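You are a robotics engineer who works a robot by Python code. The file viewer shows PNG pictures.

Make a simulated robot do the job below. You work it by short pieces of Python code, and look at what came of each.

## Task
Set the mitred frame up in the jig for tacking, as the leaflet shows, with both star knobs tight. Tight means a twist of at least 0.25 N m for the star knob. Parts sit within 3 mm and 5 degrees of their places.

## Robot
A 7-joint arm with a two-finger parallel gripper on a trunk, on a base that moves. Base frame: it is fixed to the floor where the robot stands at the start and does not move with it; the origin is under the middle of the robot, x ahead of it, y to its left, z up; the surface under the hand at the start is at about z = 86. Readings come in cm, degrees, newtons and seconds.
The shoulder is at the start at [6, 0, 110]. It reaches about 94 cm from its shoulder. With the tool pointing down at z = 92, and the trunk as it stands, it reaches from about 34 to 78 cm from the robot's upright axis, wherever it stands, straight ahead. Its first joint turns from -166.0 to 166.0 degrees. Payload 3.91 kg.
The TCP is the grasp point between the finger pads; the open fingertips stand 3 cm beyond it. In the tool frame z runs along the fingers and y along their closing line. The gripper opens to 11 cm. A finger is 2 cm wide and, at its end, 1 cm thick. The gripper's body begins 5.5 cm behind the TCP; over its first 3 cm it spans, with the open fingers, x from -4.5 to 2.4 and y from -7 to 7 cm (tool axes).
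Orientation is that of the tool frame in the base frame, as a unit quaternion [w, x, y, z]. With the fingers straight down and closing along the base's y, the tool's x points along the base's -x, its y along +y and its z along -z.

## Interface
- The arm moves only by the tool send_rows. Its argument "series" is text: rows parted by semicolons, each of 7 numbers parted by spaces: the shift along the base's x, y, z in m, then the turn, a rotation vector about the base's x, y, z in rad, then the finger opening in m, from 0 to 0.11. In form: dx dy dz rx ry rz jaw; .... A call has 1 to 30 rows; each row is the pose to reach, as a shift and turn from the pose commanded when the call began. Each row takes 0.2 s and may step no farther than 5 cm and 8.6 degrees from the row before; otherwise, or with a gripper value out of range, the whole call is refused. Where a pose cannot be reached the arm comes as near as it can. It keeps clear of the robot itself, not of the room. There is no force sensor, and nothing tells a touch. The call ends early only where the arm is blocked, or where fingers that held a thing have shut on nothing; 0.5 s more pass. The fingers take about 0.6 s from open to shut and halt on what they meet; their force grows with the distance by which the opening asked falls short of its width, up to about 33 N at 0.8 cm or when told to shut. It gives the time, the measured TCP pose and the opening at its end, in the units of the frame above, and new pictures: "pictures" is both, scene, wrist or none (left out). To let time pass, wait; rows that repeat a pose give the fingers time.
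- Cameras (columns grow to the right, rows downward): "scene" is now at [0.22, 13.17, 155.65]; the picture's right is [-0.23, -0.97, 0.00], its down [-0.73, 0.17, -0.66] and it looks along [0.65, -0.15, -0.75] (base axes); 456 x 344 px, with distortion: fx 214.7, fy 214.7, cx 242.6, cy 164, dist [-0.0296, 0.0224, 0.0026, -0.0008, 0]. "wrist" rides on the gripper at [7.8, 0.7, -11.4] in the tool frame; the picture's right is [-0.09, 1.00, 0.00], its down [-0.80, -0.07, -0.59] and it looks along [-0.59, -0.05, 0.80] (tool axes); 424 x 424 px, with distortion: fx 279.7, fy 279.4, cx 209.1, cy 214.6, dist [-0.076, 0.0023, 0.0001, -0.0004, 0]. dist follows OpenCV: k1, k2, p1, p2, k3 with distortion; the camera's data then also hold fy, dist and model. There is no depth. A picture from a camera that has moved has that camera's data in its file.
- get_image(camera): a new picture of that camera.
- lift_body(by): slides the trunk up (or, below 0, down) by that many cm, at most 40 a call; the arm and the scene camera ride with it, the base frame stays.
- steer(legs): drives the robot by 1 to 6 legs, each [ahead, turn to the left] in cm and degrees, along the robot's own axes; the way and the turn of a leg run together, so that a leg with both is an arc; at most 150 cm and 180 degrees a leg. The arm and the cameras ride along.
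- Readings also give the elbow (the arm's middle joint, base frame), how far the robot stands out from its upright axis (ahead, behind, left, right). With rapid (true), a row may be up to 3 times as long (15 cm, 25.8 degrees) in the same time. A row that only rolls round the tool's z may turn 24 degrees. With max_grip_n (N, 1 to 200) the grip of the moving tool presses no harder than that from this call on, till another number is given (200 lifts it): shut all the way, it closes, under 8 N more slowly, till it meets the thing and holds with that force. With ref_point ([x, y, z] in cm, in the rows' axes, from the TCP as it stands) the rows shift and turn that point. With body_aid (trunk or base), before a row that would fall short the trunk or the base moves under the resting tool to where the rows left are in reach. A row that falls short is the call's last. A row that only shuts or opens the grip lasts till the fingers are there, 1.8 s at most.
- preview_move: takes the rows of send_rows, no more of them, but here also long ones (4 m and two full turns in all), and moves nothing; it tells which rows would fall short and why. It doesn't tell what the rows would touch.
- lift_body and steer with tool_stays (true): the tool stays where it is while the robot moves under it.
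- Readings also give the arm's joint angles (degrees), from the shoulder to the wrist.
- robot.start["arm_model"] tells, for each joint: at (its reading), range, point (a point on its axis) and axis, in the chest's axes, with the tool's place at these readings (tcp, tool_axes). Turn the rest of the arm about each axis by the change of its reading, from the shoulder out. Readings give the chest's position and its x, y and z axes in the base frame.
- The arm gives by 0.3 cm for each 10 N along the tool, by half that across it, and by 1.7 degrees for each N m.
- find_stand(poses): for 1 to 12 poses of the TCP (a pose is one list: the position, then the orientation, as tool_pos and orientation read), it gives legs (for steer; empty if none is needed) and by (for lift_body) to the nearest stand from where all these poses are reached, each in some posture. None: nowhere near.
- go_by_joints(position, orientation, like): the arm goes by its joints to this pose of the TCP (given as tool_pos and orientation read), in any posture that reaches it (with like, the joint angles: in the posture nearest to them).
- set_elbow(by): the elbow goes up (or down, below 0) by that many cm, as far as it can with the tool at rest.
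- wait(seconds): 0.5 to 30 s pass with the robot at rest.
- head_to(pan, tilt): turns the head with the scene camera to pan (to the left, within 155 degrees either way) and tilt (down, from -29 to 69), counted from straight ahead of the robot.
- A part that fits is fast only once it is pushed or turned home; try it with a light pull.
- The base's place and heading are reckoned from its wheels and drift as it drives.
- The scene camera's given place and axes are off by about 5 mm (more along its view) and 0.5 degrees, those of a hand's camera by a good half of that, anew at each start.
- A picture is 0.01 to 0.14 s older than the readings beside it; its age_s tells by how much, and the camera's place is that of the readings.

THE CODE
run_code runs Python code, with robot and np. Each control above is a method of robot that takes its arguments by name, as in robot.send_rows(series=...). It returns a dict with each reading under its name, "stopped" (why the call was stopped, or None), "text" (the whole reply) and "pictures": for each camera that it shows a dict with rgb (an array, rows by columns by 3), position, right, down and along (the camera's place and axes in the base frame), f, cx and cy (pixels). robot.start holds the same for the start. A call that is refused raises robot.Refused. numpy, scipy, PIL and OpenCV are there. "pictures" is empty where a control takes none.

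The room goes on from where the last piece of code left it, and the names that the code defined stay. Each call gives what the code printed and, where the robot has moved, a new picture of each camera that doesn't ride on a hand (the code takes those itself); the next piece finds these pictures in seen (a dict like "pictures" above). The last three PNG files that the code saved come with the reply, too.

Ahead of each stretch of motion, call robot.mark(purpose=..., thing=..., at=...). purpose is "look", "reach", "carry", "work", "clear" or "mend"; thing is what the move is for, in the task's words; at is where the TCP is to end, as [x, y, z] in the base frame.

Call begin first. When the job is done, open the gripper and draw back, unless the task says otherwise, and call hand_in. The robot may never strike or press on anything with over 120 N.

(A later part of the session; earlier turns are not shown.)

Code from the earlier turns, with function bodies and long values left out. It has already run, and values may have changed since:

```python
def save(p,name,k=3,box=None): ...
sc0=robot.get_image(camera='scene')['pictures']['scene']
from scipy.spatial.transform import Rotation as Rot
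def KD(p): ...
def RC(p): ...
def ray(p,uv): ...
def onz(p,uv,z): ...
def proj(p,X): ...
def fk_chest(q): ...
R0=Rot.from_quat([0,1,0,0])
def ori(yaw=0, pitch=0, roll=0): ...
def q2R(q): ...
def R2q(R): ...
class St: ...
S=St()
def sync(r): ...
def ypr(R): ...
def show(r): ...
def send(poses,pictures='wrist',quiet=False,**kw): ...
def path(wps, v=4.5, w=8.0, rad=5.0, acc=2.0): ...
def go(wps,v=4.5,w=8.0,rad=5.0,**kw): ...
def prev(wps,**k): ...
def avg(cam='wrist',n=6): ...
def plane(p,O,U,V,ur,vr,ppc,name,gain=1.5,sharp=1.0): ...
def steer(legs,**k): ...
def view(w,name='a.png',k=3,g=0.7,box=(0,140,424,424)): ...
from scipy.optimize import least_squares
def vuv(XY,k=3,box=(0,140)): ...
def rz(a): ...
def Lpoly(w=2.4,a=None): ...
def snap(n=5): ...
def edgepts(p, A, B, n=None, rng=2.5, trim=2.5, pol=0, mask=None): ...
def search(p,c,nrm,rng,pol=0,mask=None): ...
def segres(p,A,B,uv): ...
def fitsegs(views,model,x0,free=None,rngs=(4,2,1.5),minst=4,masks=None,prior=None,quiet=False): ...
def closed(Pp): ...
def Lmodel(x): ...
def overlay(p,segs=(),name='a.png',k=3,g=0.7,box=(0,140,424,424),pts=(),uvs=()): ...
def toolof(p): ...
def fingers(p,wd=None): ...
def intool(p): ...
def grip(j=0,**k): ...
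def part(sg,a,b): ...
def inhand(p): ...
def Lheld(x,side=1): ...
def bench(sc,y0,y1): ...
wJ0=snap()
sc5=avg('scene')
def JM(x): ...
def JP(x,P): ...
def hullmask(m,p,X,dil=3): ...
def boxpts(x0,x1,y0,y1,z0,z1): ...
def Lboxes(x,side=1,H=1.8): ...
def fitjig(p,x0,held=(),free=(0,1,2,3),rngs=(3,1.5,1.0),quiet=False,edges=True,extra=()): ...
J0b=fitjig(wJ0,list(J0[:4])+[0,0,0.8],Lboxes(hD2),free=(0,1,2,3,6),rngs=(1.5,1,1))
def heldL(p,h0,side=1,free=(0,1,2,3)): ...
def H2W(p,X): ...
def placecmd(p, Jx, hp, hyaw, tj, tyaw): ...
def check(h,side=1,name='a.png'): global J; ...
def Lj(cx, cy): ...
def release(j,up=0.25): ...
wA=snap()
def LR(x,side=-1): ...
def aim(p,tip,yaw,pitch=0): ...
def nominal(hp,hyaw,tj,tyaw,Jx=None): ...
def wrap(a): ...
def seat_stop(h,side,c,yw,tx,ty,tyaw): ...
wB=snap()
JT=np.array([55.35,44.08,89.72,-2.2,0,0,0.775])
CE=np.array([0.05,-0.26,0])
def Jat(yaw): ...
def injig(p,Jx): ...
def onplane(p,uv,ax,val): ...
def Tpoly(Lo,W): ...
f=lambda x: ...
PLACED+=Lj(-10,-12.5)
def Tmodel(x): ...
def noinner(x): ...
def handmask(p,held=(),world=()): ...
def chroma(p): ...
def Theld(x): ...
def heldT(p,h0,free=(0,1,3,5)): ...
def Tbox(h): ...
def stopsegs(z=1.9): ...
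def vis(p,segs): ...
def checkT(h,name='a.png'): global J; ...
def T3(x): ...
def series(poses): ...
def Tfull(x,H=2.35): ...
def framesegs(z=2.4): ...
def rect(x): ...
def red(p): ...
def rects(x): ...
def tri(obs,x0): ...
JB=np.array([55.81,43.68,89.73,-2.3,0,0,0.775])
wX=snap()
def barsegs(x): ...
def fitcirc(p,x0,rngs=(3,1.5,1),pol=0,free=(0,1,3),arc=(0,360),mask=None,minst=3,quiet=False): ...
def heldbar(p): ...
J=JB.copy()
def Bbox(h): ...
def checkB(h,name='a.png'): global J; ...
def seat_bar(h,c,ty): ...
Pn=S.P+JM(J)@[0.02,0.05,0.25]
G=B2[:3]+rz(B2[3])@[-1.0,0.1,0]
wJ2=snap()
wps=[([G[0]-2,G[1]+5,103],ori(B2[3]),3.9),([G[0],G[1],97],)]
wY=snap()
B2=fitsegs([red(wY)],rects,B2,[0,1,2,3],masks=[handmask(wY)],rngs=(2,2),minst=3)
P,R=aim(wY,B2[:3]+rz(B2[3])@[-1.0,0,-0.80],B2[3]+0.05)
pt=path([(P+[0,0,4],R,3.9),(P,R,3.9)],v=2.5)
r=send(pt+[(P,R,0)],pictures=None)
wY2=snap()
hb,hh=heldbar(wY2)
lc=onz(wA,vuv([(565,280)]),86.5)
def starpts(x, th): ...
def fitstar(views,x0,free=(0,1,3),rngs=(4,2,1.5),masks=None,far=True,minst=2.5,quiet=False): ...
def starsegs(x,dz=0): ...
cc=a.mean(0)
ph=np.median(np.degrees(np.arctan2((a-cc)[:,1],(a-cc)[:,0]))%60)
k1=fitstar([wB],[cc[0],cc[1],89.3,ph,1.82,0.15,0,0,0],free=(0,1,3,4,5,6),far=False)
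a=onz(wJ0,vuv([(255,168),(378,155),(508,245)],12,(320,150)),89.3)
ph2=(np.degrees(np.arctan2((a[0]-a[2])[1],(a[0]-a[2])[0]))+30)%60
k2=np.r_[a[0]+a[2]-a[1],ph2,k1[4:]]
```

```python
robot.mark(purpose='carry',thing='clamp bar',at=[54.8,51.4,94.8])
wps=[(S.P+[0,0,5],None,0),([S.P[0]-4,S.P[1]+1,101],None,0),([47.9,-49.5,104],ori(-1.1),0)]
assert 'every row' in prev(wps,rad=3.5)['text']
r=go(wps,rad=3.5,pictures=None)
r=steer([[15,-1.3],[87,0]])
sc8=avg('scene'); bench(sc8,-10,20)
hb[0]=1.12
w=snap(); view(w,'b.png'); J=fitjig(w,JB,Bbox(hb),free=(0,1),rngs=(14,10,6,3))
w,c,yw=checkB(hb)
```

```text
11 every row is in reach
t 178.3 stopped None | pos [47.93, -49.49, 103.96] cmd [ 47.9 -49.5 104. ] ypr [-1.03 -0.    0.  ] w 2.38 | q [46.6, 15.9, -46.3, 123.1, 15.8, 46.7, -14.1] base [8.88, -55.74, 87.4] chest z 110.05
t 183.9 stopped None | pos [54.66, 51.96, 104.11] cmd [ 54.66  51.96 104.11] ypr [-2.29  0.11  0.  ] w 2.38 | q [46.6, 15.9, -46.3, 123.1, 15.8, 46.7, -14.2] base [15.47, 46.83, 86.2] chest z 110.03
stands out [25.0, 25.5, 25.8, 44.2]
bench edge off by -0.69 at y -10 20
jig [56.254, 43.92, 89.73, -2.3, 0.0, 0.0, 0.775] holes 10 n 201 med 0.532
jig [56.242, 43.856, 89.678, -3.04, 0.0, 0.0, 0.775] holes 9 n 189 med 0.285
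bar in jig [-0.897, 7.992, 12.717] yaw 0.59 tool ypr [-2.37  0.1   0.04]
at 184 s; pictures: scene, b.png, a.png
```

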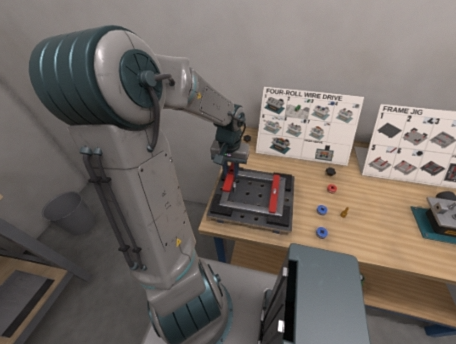

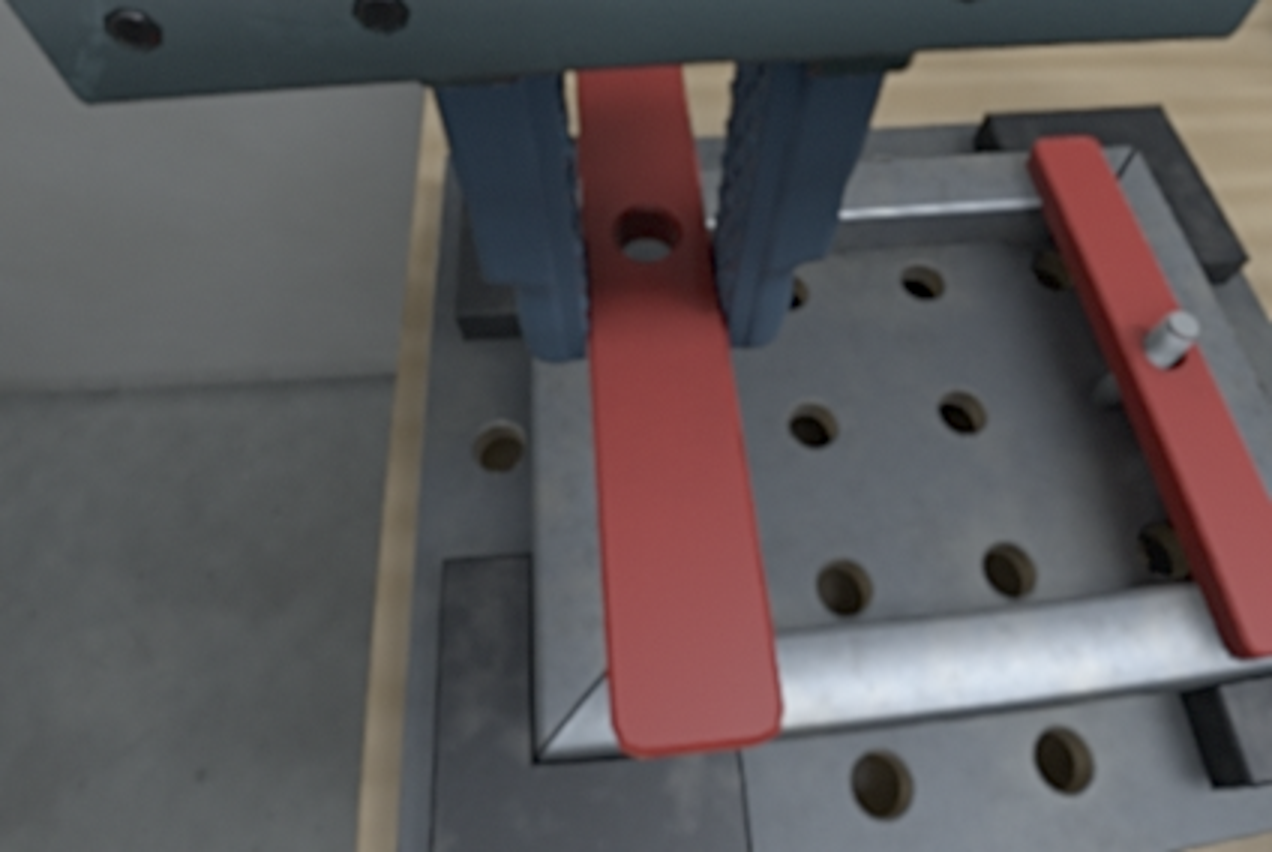

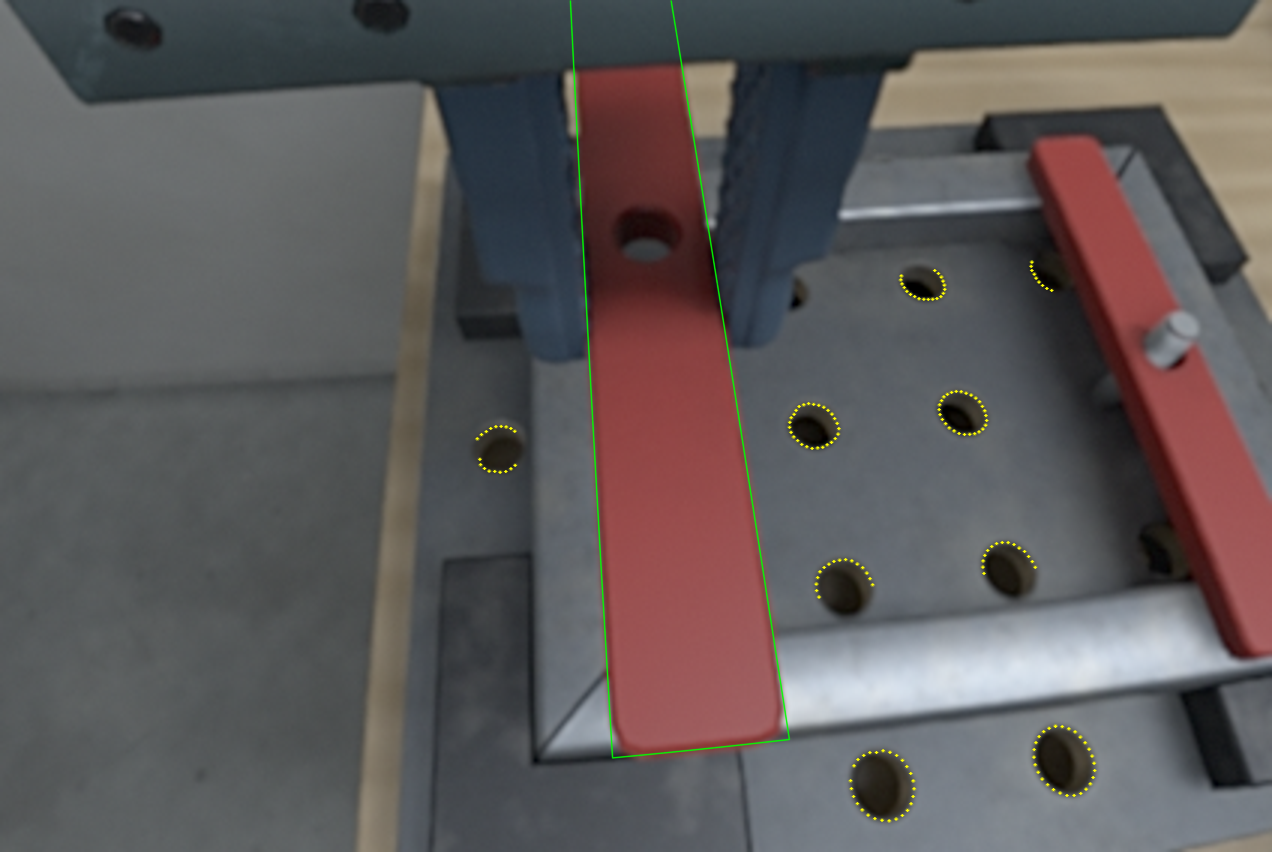

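```python
d=JM(J)@[-c[0],7.5-c[1],0]; R_=ori(ypr(S.R)[0]-yw)
r=go([(S.P+d+[0,0,-3],R_,0),(S.P+d+[0,0,6.5-c[2]],None,0)],v=2.2,pictures=None)
w,c,yw=checkB(hb); view(w,'b.png',8,box=(160,180,270,260))
```

```text
t 185.4 stopped None | pos [55.41, 51.5, 97.73] cmd [55.53 51.42 97.89] ypr [-2.86 -0.11 -0.  ] w 2.38 | q [53.8, 24.4, -40.4, 124.8, 25.2, 38.9, -22.6] base [15.47, 46.83, 86.2] chest z 110.03
jig [56.269, 43.768, 89.61, -2.995, 0.0, 0.0, 0.775] holes 9 n 159 med 0.204
bar in jig [-0.074, 7.601, 6.603] yaw 0.17 tool ypr [-2.74 -0.04  0.1 ]
at 185 s; pictures: scene, a.png, b.png
```

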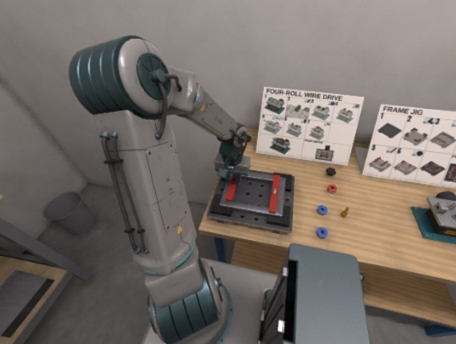

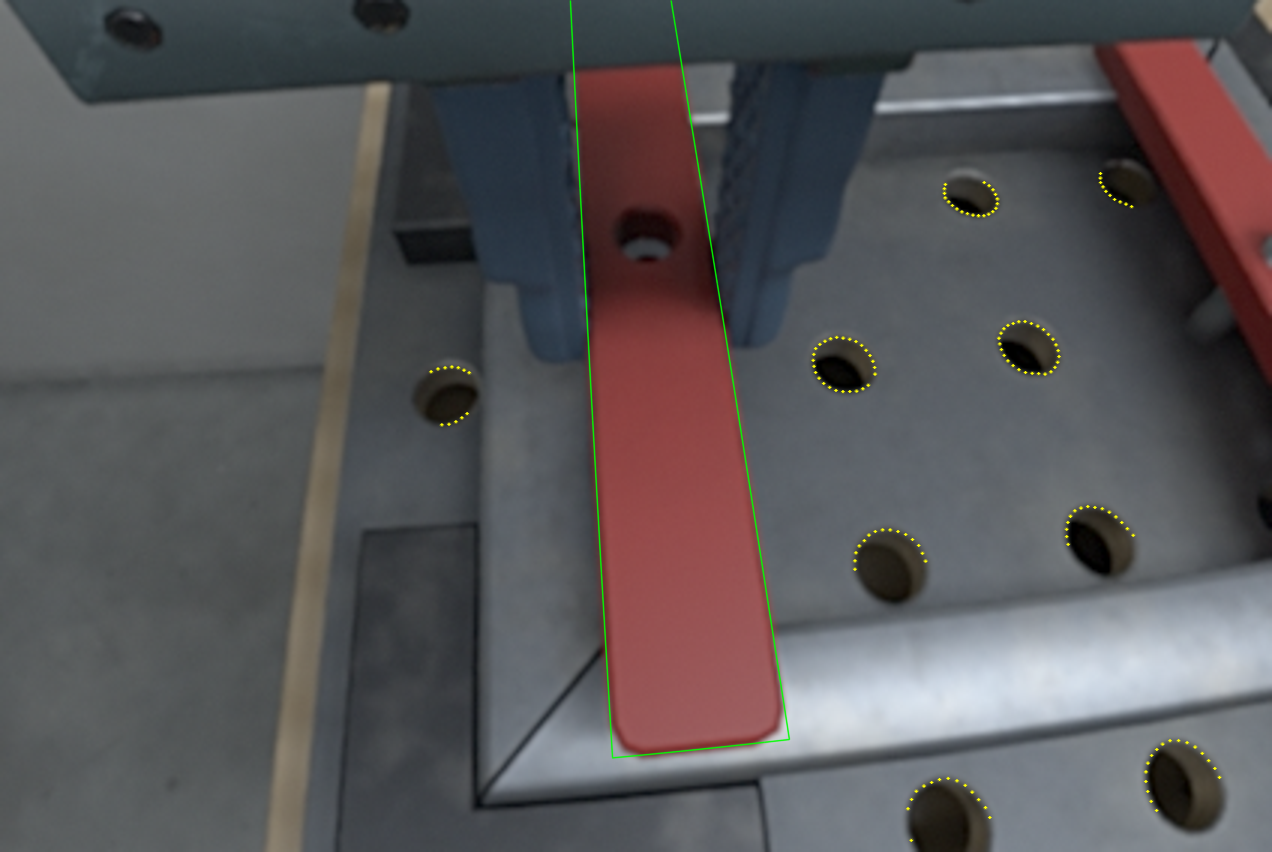

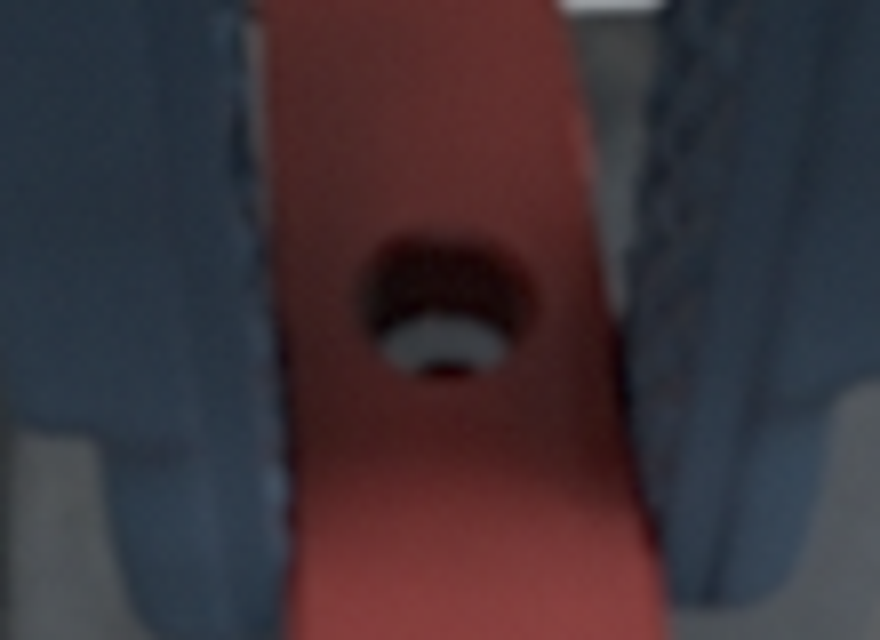

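```python
w,c,yw=seat_bar(hb,c+[0,-0.02,0],7.5); wY5=w
st=fitcirc(inhand(w),[1.1,-0.1,-1.6+5.08-c[2],0.43],rngs=(4,2,1.5),arc=(-95,95))
```

```text
t 186.5 stopped None | pos [55.55, 51.45, 96.85] cmd [55.59 51.35 96.99] ypr [-2.86 -0.11 -0.  ] w 2.38 | q [55.0, 25.7, -39.2, 125.0, 26.6, 37.7, -23.9] base [15.47, 46.83, 86.2] chest z 110.03
jig [56.232, 43.76, 89.724, -3.028, 0.0, 0.0, 0.775] holes 9 n 163 med 0.212
bar in jig [0.039, 7.501, 5.598] yaw 0.19 tool ypr [-2.75 -0.05  0.  ]
t 187.8 stopped None | pos [55.63, 51.35, 94.96] cmd [55.59 51.35 94.65] ypr [-2.86 -0.11 -0.  ] w 2.38 | q [57.1, 27.9, -36.9, 125.4, 29.2, 35.3, -26.1] base [15.47, 46.83, 86.2] chest z 109.96
jig [56.254, 43.776, 89.648, -3.114, 0.0, 0.0, 0.775] holes 9 n 152 med 0.187
bar in jig [0.053, 7.501, 3.756] yaw 0.20 tool ypr [-2.83  0.03 -0.01]
circ [1.064, -0.075, -0.276, 0.481] n 22 med 0.19
at 188 s; pictures: scene, b.png, a.png
```

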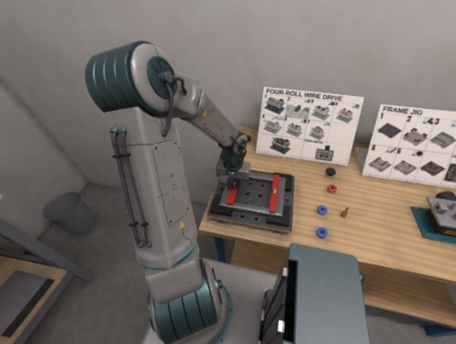

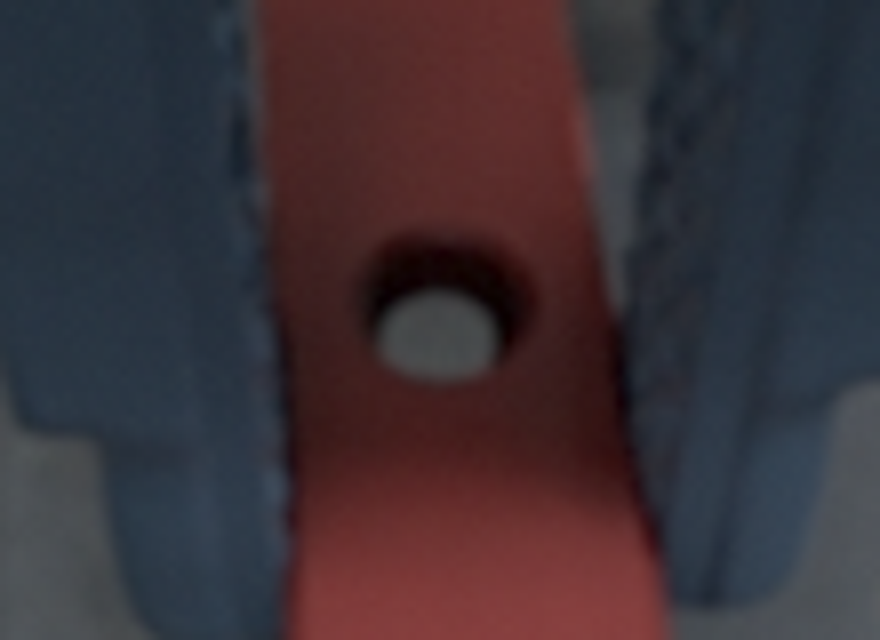

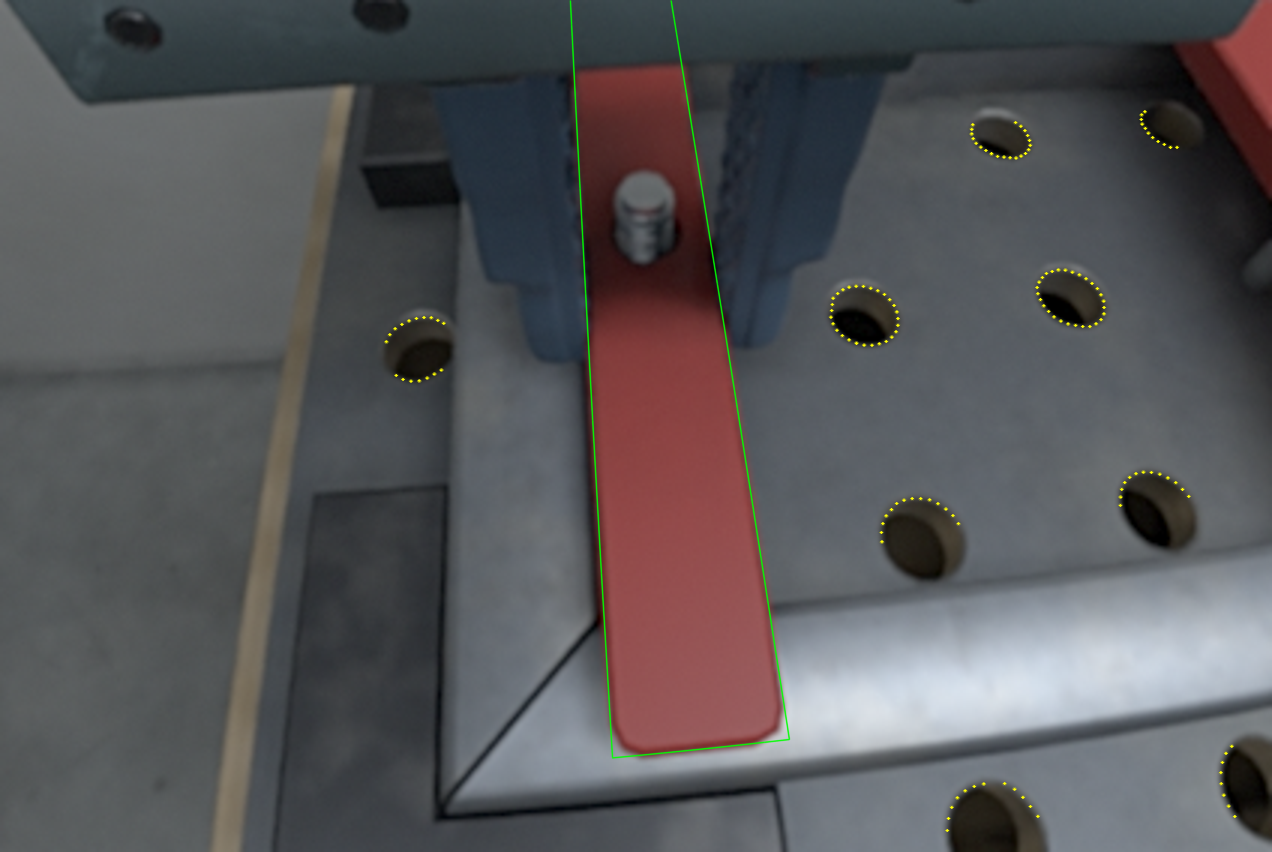

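```python
JT_old=JT.copy()
def jigxy(Pw,yaw,Jt): x=Jt.copy(); x[:3]+=rz(yaw)@CE; return (np.array(Pw)-x[:3])@JM(x)
k1j=jigxy(k1[:3],-19,JT_old); k2j=(k2[:3]+[-0.1,0.03,0]-J0b[:3])@JM(J0b); lcj=jigxy(lc,0,JT_old)
CE=np.array([0.06,-0.24,0]); JT=np.array([56.25,43.78,89.67,-3.04,0,0,0.775]); JT[:3]-=rz(-3)@CE
robot.mark(purpose='clear',thing='clamp bar',at=[S.P[0],S.P[1],100])
release(4.2,0.4); PLACED.append(boxpts(-8.45,8.45,6.28,8.72,2.5,3.6))
kA=np.r_[JP(Jat(69),k1j),k1[3]+JT[3]-JT_old[3],k1[4:]]; hy=kA[3]+60
G=kA[:3]+rz(hy)@[0,0.1,0]; print(G,hy)
robot.mark(purpose='reach',thing='star knob',at=[G[0],G[1],90.2])
wps=[([S.P[0],S.P[1],101],None,None),([G[0]-1,G[1]+2,100],ori(hy),5.3),([G[0],G[1],95.5],)]
assert 'every row' in prev(wps,rad=3)['text']
r=go(wps,rad=3,pictures=None)
wK=snap(); kA=fitstar([wK],kA,rngs=(8,4),masks=[handmask(wK)]); kA=fitstar([wK],kA,free=(0,1,3,4,5,6),rngs=(3,2),masks=[handmask(wK)],far=False)
view(wK,'b.png'); overlay(wK,starsegs(kA),'a.png',9,box=(165,220,265,310),g=0.5,uvs=fitstar.uv[0])
```

```text
t 188.5 stopped None | pos [55.67, 51.43, 94.89] cmd [55.59 51.35 95.05] ypr [-2.86 -0.12  0.11] w 4.15 | q [57.2, 27.9, -36.8, 125.5, 29.3, 35.1, -26.2] base [15.47, 46.83, 86.2] chest z 109.98
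[74.38 12.83 89.25] 68.87038392797503
13 every row is in reach
t 192.3 stopped None | pos [74.37, 12.77, 95.22] cmd [74.38 12.83 95.5 ] ypr [68.81  0.06  0.09] w 5.38 | q [114.4, 67.0, -19.0, 40.1, 18.1, 74.9, -109.4] base [15.47, 46.83, 86.2] chest z 110.0
star [74.36, 12.693, 89.25, 9.159, 1.751, 0.159, 0.005, 0.0, 0.0] n 73 med 0.558
star [74.355, 12.659, 89.25, 8.814, 1.794, 0.164, 0.003, 0.0, 0.0] n 100 med 0.331
at 192 s; pictures: scene, b.png, a.png
```

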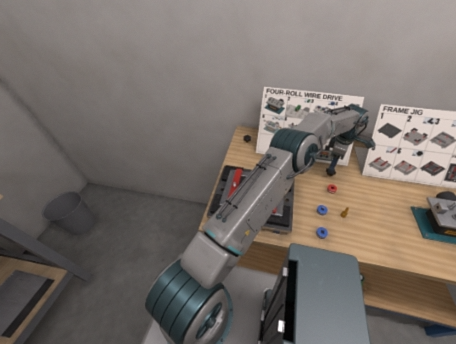

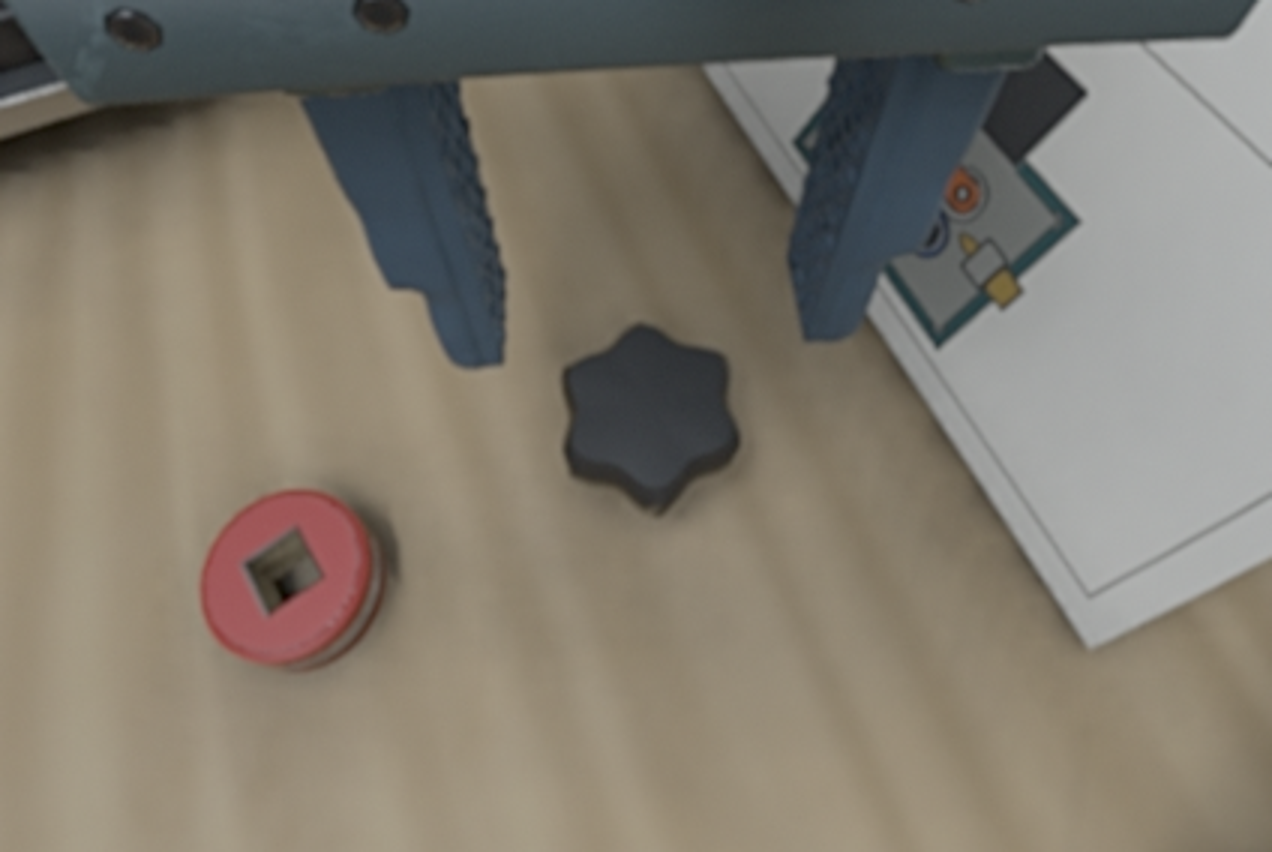

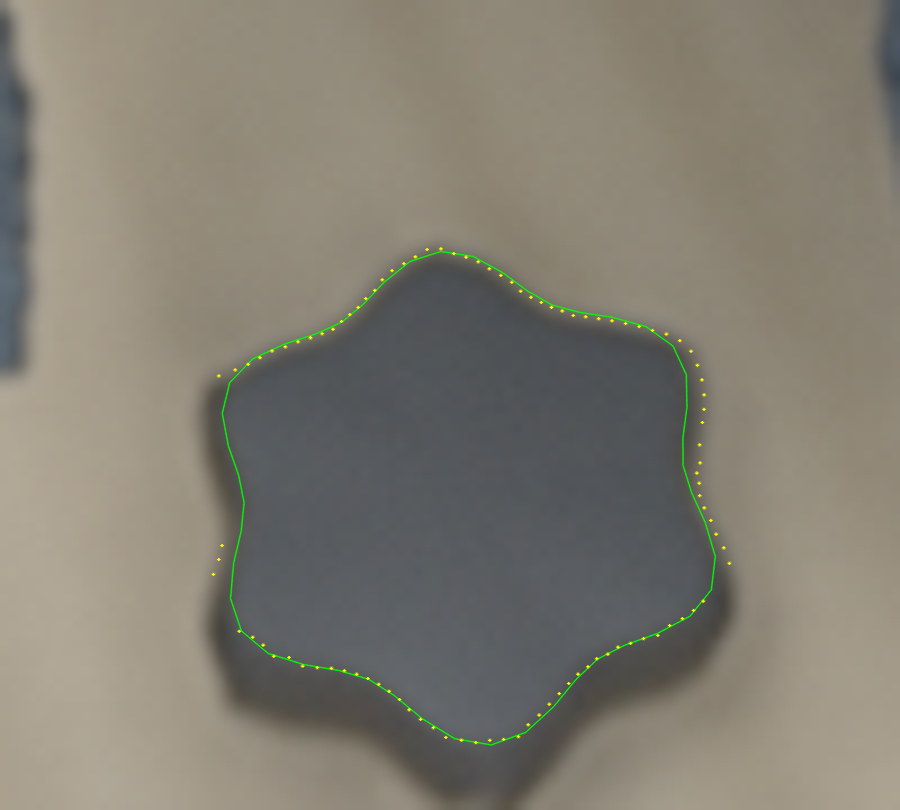

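```python
kw=kA.copy(); kw[2]-=0.25; kw[4]=1.93
kw=fitstar([wK],kw,free=(0,1,3,4,5,6),rngs=(3,2,1.5),masks=[handmask(wK)])
hy=kA[3]+60; P,R=aim(wK,(kA[:3]+kw[:3])/2*[1,1,0]+[0,0,kA[2]-1.5],hy)
robot.mark(purpose='reach',thing='star knob',at=P.tolist())
r=go([(P,R,5.3)],v=2.2,pictures=None)
wK1=snap()
hk=fitstar([inhand(wK1)],np.r_[0,-0.1,-1.15,0,kw[4:]],free=(0,1,3,4),rngs=(5,3,2,1.5),masks=[handmask(wK1)])
hk0=fitstar([inhand(wK)],np.r_[0,-0.1,kw[2]-toolof(wK)[0][2],0,kw[4:]],free=(0,1,3,4),rngs=(5,3,2,1.5),masks=[handmask(wK)])
print('drop cmd',wK['cP']-wK1['cP'],'cam',toolof(wK)[0]-toolof(wK1)[0],'fk',fk_chest(wK['q'])[0]-fk_chest(wK1['q'])[0])
overlay(inhand(wK1),starsegs(hk)+starsegs(hk,1.2),'a.png',9,box=(155,180,275,290),g=0.5,uvs=[])
```

```text
star [74.311, 12.611, 89.0, 8.729, 1.969, 0.186, 0.011, 0.0, 0.0] n 73 med 0.126
t 193.5 stopped None | pos [74.11, 12.61, 90.09] cmd [74.23 12.54 90.31] ypr [68.81  0.06  0.09] w 5.38 | q [114.7, 70.4, -18.2, 41.6, 18.3, 70.0, -109.9] base [15.47, 46.83, 86.2] chest z 110.0
star [-0.044, -0.113, -1.15, -0.578, 1.972, 0.186, 0.011, 0.0, 0.0] n 73 med 0.197
star [-0.36, -0.055, -6.336, 0.068, 1.969, 0.186, 0.011, 0.0, 0.0] n 73 med 0.119
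drop cmd [0.16 0.29 5.19] cam [0.31 0.19 5.2 ] fk [ 0.25 -0.15  5.14]
at 193 s; pictures: scene, a.png
```

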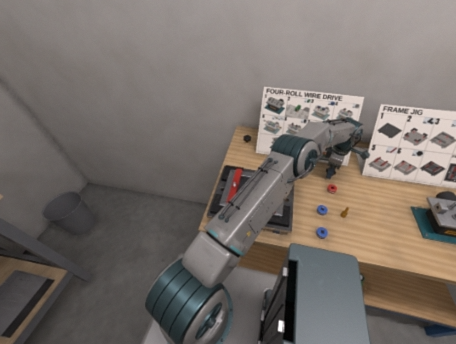

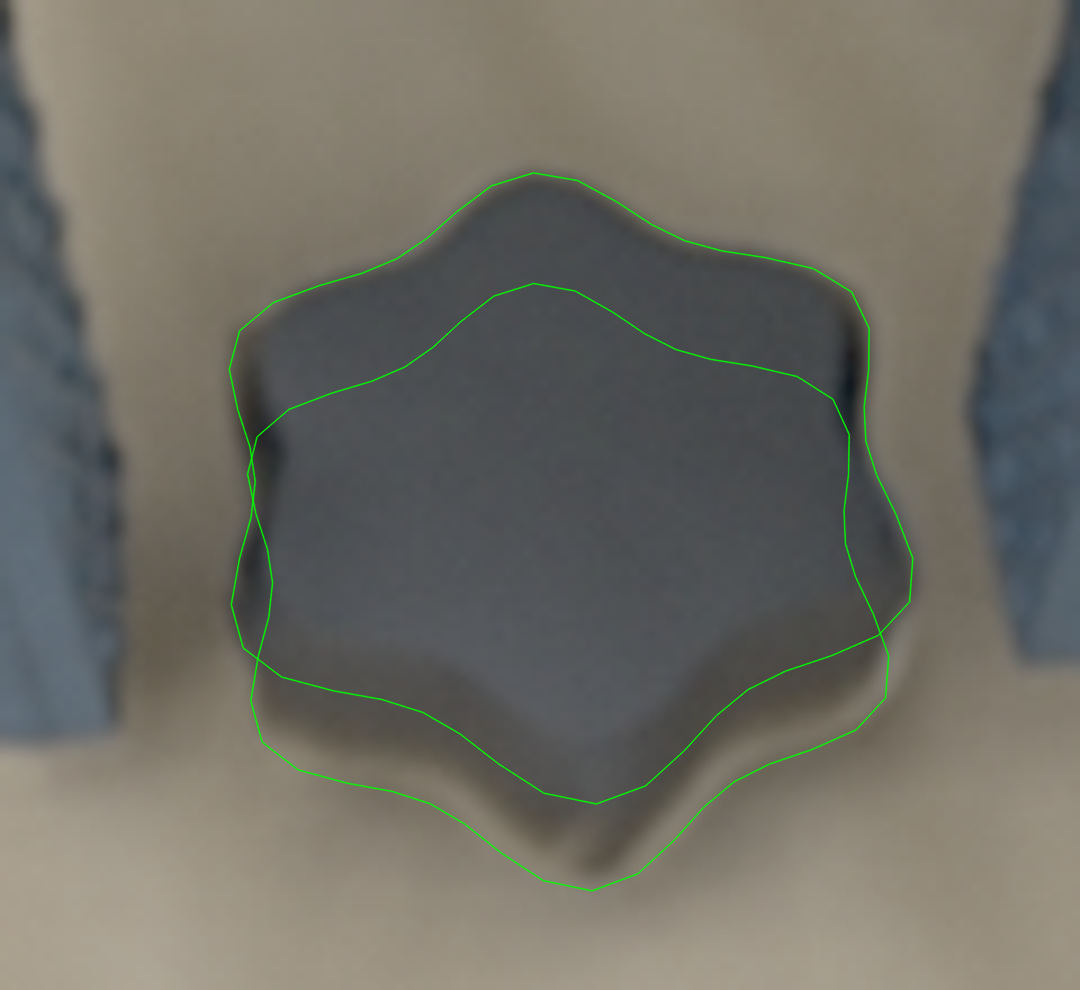

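```python
r=grip(0,max_grip_n=18); wK2=snap()
pts=starpts(np.r_[0,0,0,0,hk[4:]],np.radians(np.arange(0,360,1.))); print('flats',np.ptp(pts[:,1]))
hk2=fitstar([inhand(wK2)],hk,free=(0,1,3),rngs=(3,2,1.5),masks=[handmask(wK2)])
overlay(inhand(wK2),starsegs(hk2),'b.png',9,box=(155,180,275,290),g=0.5)
assert 3.4<r['width']<4.3
def Kbox(h): X=starpts(np.r_[h[:4],2.2,0,0,h[7:9]],np.radians(np.arange(0,360,30.))); return [np.r_[X+[0,0,.25],X-[0,0,1.3]]]
def checkK(h,name='a.png'):
    global J
    w=snap(); J=fitjig(w,J,Kbox(h)); c=(H2W(w,h[:3])-J[:3])@JM(J); yw=ypr(toolof(w)[1])[0]-J[3]
    print('knob in jig',c.round(3).tolist(),'hand yaw in jig %.2f'%yw,'tool ypr',ypr(toolof(w)[1]))
    overlay(inhand(w),starsegs(h),name,uvs=fitjig.uv); return w,c,yw
J=Jat(112); P,R=nominal(hk2[:3],0,[0,-7.5,5.08+2.65+1.3],115,J); print(P)
robot.mark(purpose='carry',thing='star knob',at=(P-[0,0,2]).tolist())
wps=[(S.P+[0,0,4],None,0),([S.P[0]-4,S.P[1]+4,102],None,0),([P[0],P[1],102],R),(P,R)]
assert 'every row' in prev(wps,rad=3)['text']
r=go(wps,rad=3,pictures=None); print(r['joints allow a turn about the tool\'s z of'])
w,c,yw=checkK(hk2)
```

```text
t 194.5 stopped None | pos [74.11, 12.59, 90.08] cmd [74.23 12.54 90.31] ypr [68.81  0.03  0.25] w 4.17 | q [114.7, 70.5, -18.2, 41.4, 18.3, 70.1, -109.9] base [15.47, 46.83, 86.2] chest z 110.0
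flats 3.886679437992388
star [-0.062, -0.13, -1.15, -0.313, 1.972, 0.186, 0.011, 0.0, 0.0] n 40 med 0.311
[55.86 36.69 99.85]
11 every row is in reach
t 197.2 stopped None | pos [55.78, 37.0, 99.57] cmd [55.86 36.69 99.85] ypr [112.02  -0.13   0.19] w 4.17 | q [96.7, 21.6, -13.2, 117.8, 6.9, 41.3, -140.0] base [15.47, 46.83, 86.2] chest z 109.98
[360.0, -70.0]
jig [56.318, 44.057, 89.709, -2.921, 0.0, 0.0, 0.775] holes 7 n 111 med 0.181
knob in jig [-0.049, -7.126, 8.799] hand yaw in jig 114.89 tool ypr [111.97  -0.28   0.25]
at 197 s; pictures: scene, b.png, a.png
```

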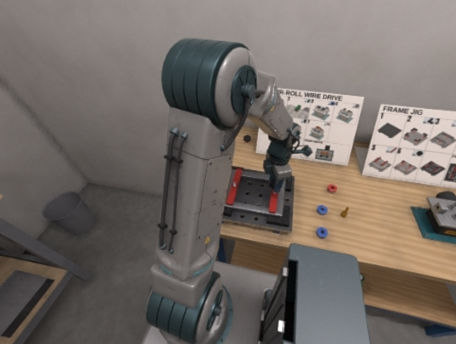

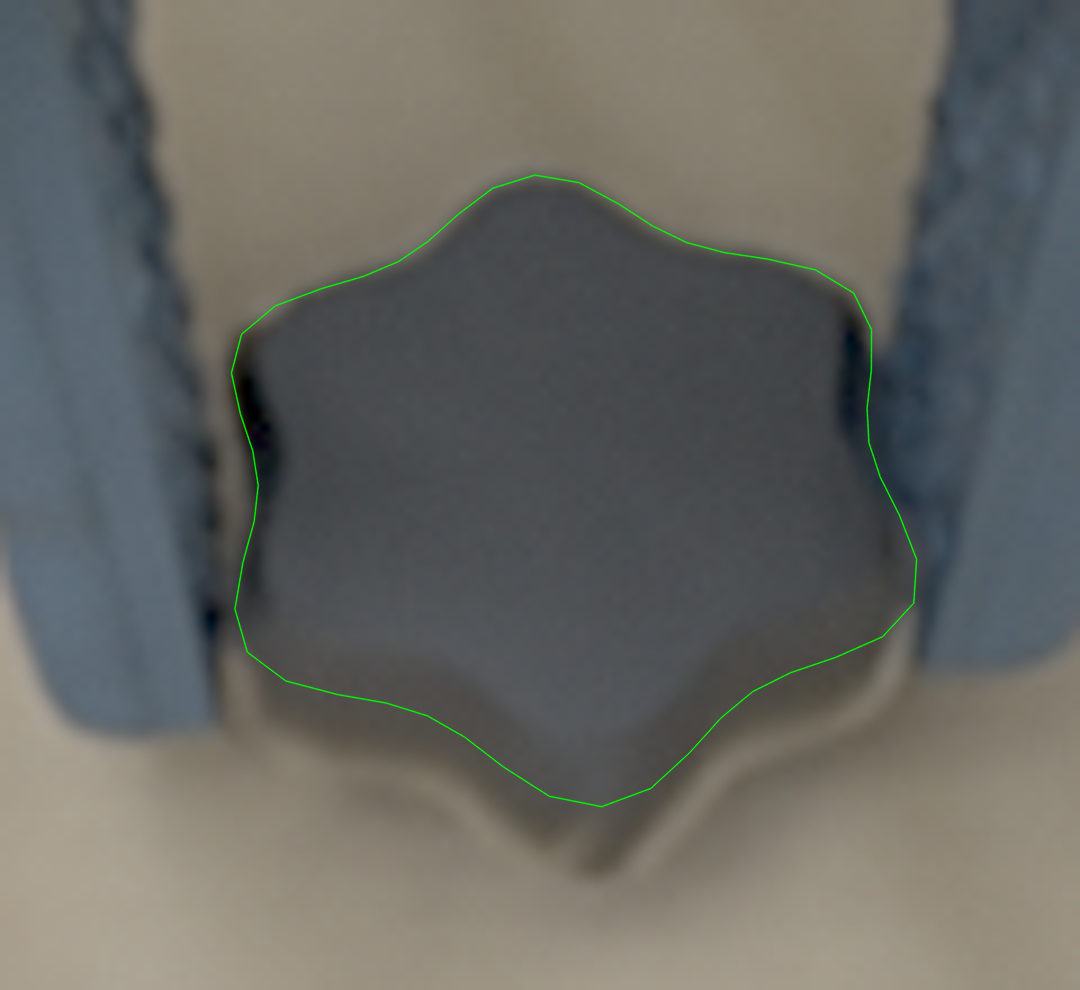

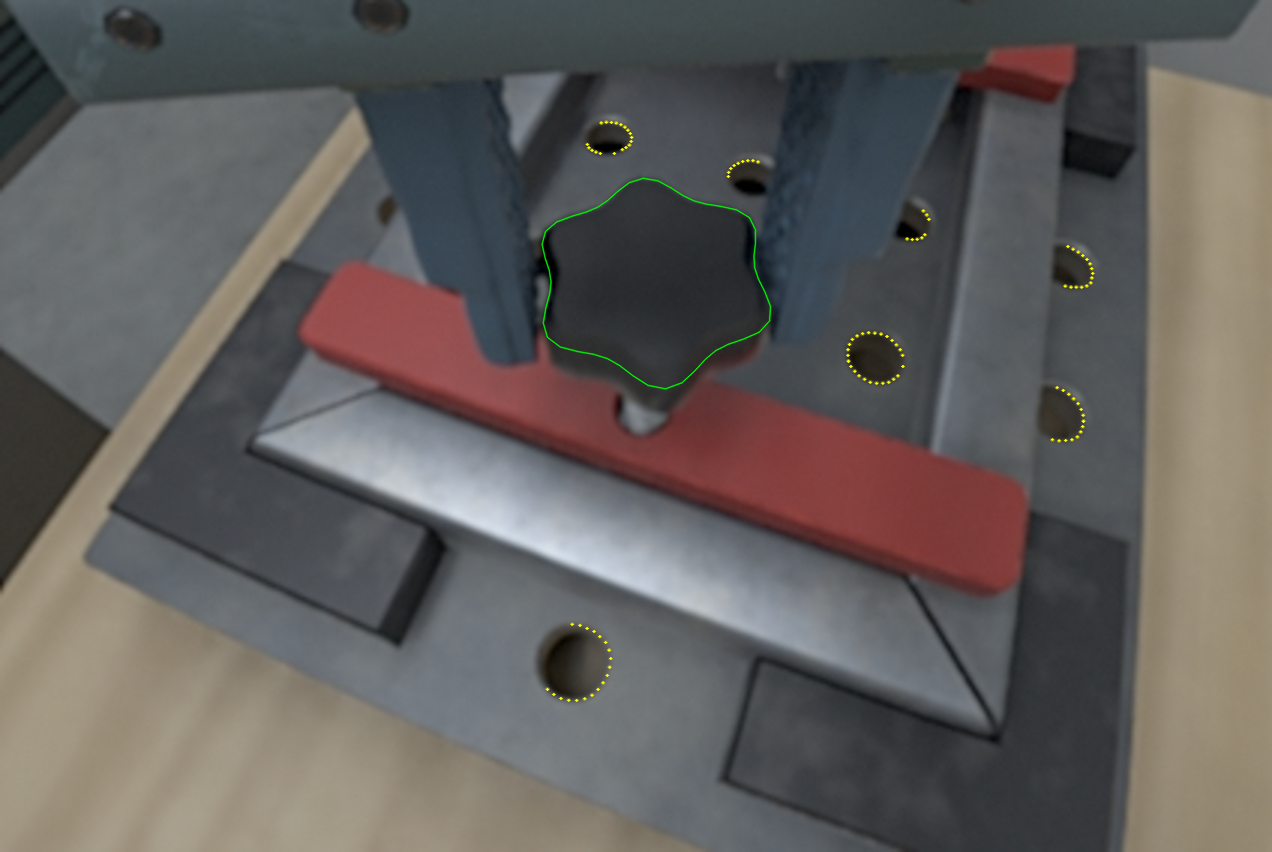

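```python
r=go([(S.P+JM(J)@[0.04,-0.33,-0.65],None,0)],v=1,pictures=None)
w,c,yw=checkK(hk2)
q=injig(w,J); fitsegs([red(q)],lambda x:[part(rect(x)[1],.2,.8),part(rect(x)[2],.04,.35),part(rect(x)[2],.82,.96),part(rect(x)[3],.2,.8)],[0,-7.55,3.5,0,16.8,2.38],[0,1,2,3],masks=[handmask(w,Kbox(hk2))])
fitjig(w,J,Kbox(hk2),free=range(7),rngs=(1,))
```

```text
t 197.9 stopped None | pos [55.88, 36.57, 98.98] cmd [55.88 36.36 99.2 ] ypr [112.02  -0.13   0.19] w 4.17 | q [97.3, 22.5, -13.1, 117.6, 7.3, 40.6, -140.6] base [15.47, 46.83, 86.2] chest z 109.98
jig [56.369, 44.019, 89.709, -3.277, 0.0, 0.0, 0.775] holes 6 n 114 med 0.207
knob in jig [0.176, -7.466, 8.123] hand yaw in jig 115.23 tool ypr [111.96  -0.25   0.29]
fit [-0.051, -7.594, 3.691, 0.066, 16.8, 2.38] n 88 med 0.087 rms 0.11
jig [56.375, 43.999, 89.721, -3.234, 0.078, -0.631, 0.769] holes 6 n 115 med 0.162
at 198 s; pictures: scene, a.png
```

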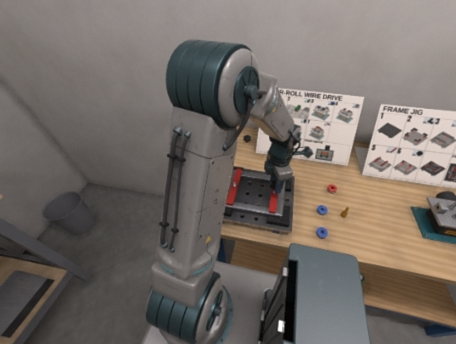

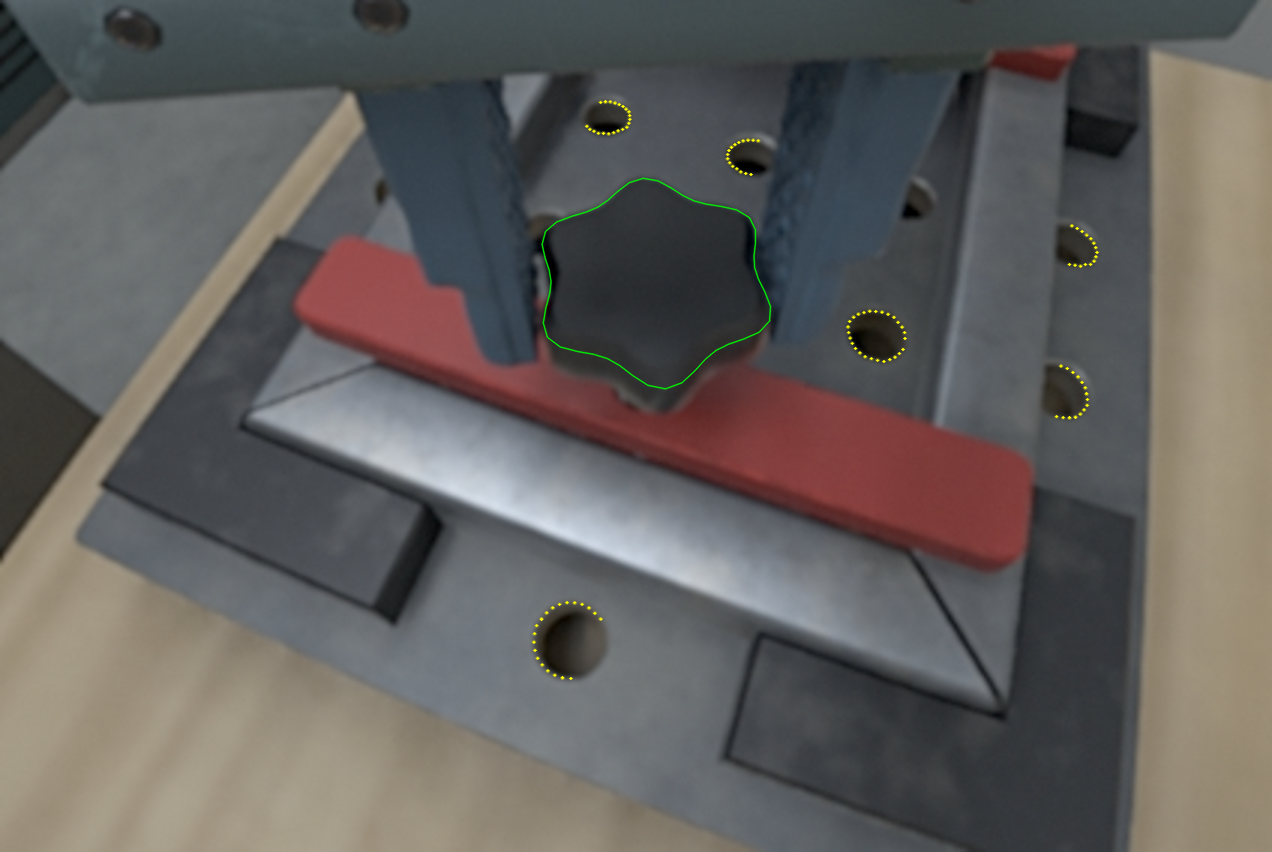

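```python
P=S.P+JM(J)@[-0.12,-0.02,0]
send([(P+[0,0,-d],S.R,0) for d in(0.03,0.15,0.4,0.65,0.85)],pictures=None)
def barfit(w,h,x0,free=(0,1,2,3)):
    # bar pose seen in the hand frame; far long side and both ends, top edges
    q=inhand(w); m=[handmask(w,Kbox(h))]; x=np.array(x0,float)
    def mod(x):
        r_=rect(x); out=[]
        for i,sg in enumerate(r_):
            n=np.cross(sg[1]-sg[0],[0,0,1]); dz=np.array([0,0,-0.85 if near[i] else 0])
            sg=(sg[0]+dz,sg[1]+dz); out+=[part(sg,.04,.38),part(sg,.62,.96)] if i%2==0 else [part(sg,.2,.8)]
        return out
    near=[np.cross(sg[1]-sg[0],[0,0,1])@(q['position']-sg[0])>0 for sg in rect(x)]
    return fitsegs([red(q)],mod,x,list(free),masks=m,rngs=(7,3,2),minst=5,quiet=True)
def W2H(p,X): P,R=toolof(p); return (R*R0.inv()).inv().apply(np.array(X)-P)
def state(h,ty,name='a.png',jig=True):
    w=snap(); yaw=ypr(toolof(w)[1])[0]; Jx=Jat(yaw)
    k=fitstar([inhand(w)],h,free=(0,1,3),rngs=(4,2,1.5),masks=[handmask(w)],quiet=True)
    b=barfit(w,h,np.r_[W2H(w,JP(Jx,[0,ty,3.6])),Jx[3]-yaw,16.8,2.38])
    print('knob in hand',k[:4].round(3).tolist(),'| bar in hand',b[:3].round(3).tolist(),'| knob-bar (jig axes)',((k[:3]-b[:3])@rz(b[3])).round(3).tolist(),'bar yaw in jig %.2f'%wrap(b[3]+yaw-Jx[3]),'| yaw lag %.2f'%wrap(yaw-ypr(S.R)[0]),'tilt',ypr(toolof(w)[1])[1:],'pos-cmd',((toolof(w)[0]+w['tp'])/2-S.P).round(2))
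    if name: overlay(inhand(w),starsegs(k)+rect(b),name)
    return w,k,b
def restate(w,h,ty):
    yaw=ypr(toolof(w)[1])[0]; Jx=Jat(yaw); b=barfit(w,h,np.r_[W2H(w,JP(Jx,[0,ty,3.6])),Jx[3]-yaw,16.8,2.38]); print('before',b[:3].round(3),((h[:3]-b[:3])@rz(b[3])).round(3),((toolof(w)[0]+w['tp'])/2-w['cP']).round(2))
restate(w,hk2,-7.55)
w,k,b=state(hk2,-7.55)
```

```text
t 199.1 stopped None | pos [55.67, 36.49, 98.29] cmd [55.76 36.34 98.35] ypr [112.02  -0.13   0.19] w 4.17 | q [97.5, 23.2, -12.9, 118.2, 7.6, 39.3, -141.0] base [15.47, 46.83, 86.2] chest z 109.98
before [-0.15  0.15 -5.51] [0.21 0.2  4.36] [ 0.04  0.21 -0.22]
knob in hand [-0.04, -0.108, -1.15, -0.422] | bar in hand [-0.186, 0.002, -4.778] | knob-bar (jig axes) [0.039, 0.178, 3.628] bar yaw in jig 0.08 | yaw lag -0.06 tilt [-0.22  0.2 ] pos-cmd [-0.03  0.18 -0.1 ]
at 199 s; pictures: scene, a.png
```

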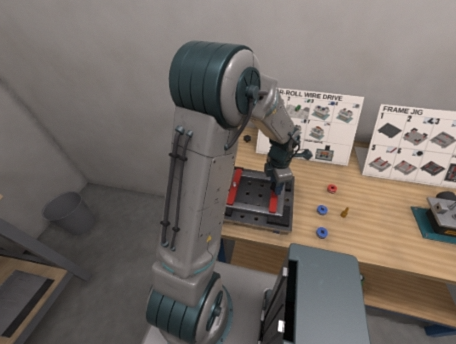

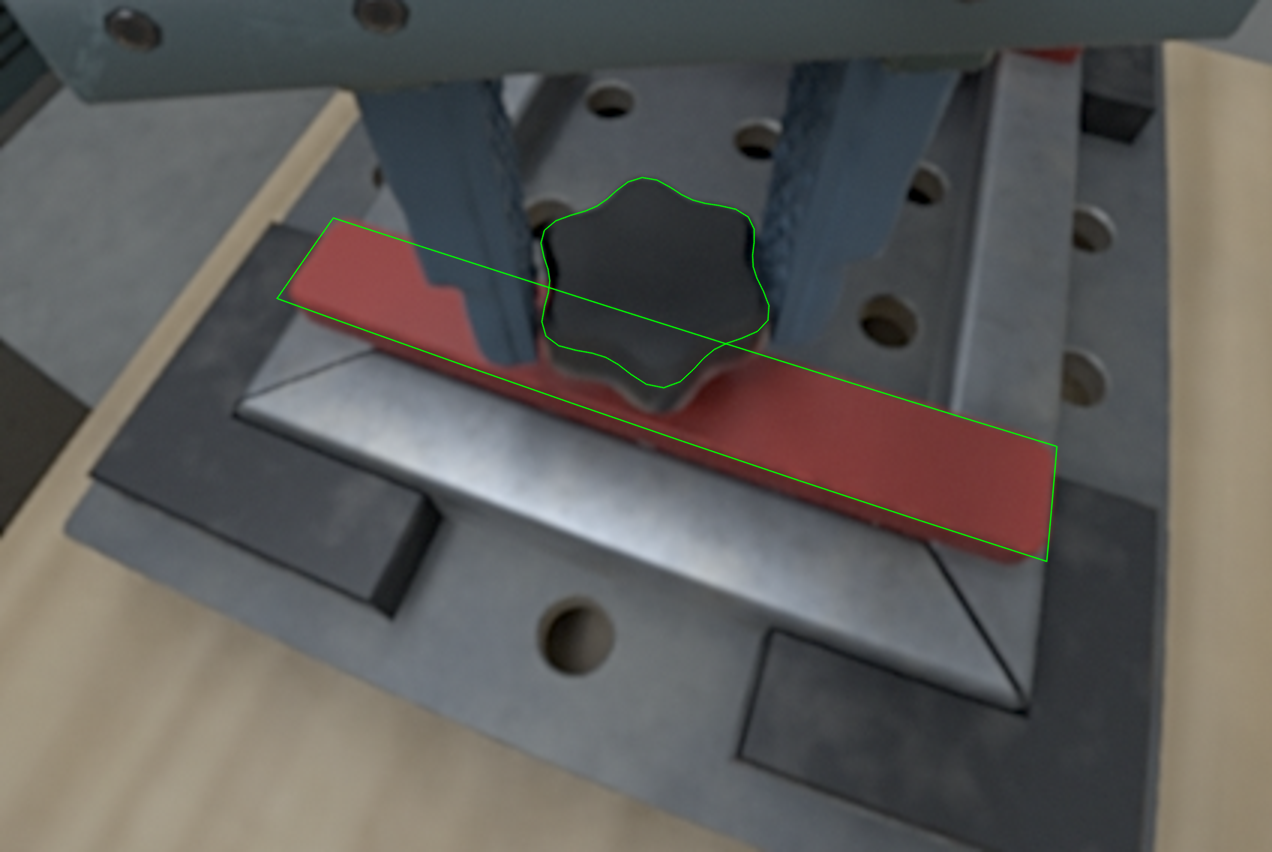

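```python
P=S.P+JM(J)@[0,-0.04,0]
send([(P+[0,0,-d],S.R,0) for d in(0.1,0.2)],pictures=None)
w,k,b=state(hk2,-7.55)
```

```text
t 199.8 stopped None | pos [55.8, 36.45, 98.09] cmd [55.76 36.3  98.15] ypr [112.02   0.03   0.16] w 4.17 | q [97.8, 23.5, -12.8, 118.1, 7.8, 39.2, -141.3] base [15.47, 46.83, 86.2] chest z 109.98
knob in hand [-0.035, -0.107, -1.15, -0.541] | bar in hand [-0.15, 0.025, -4.575] | knob-bar (jig axes) [0.071, 0.16, 3.425] bar yaw in jig 0.08 | yaw lag -0.04 tilt [-0.18  0.09] pos-cmd [ 0.04  0.11 -0.07]
at 200 s; pictures: scene, a.png
```

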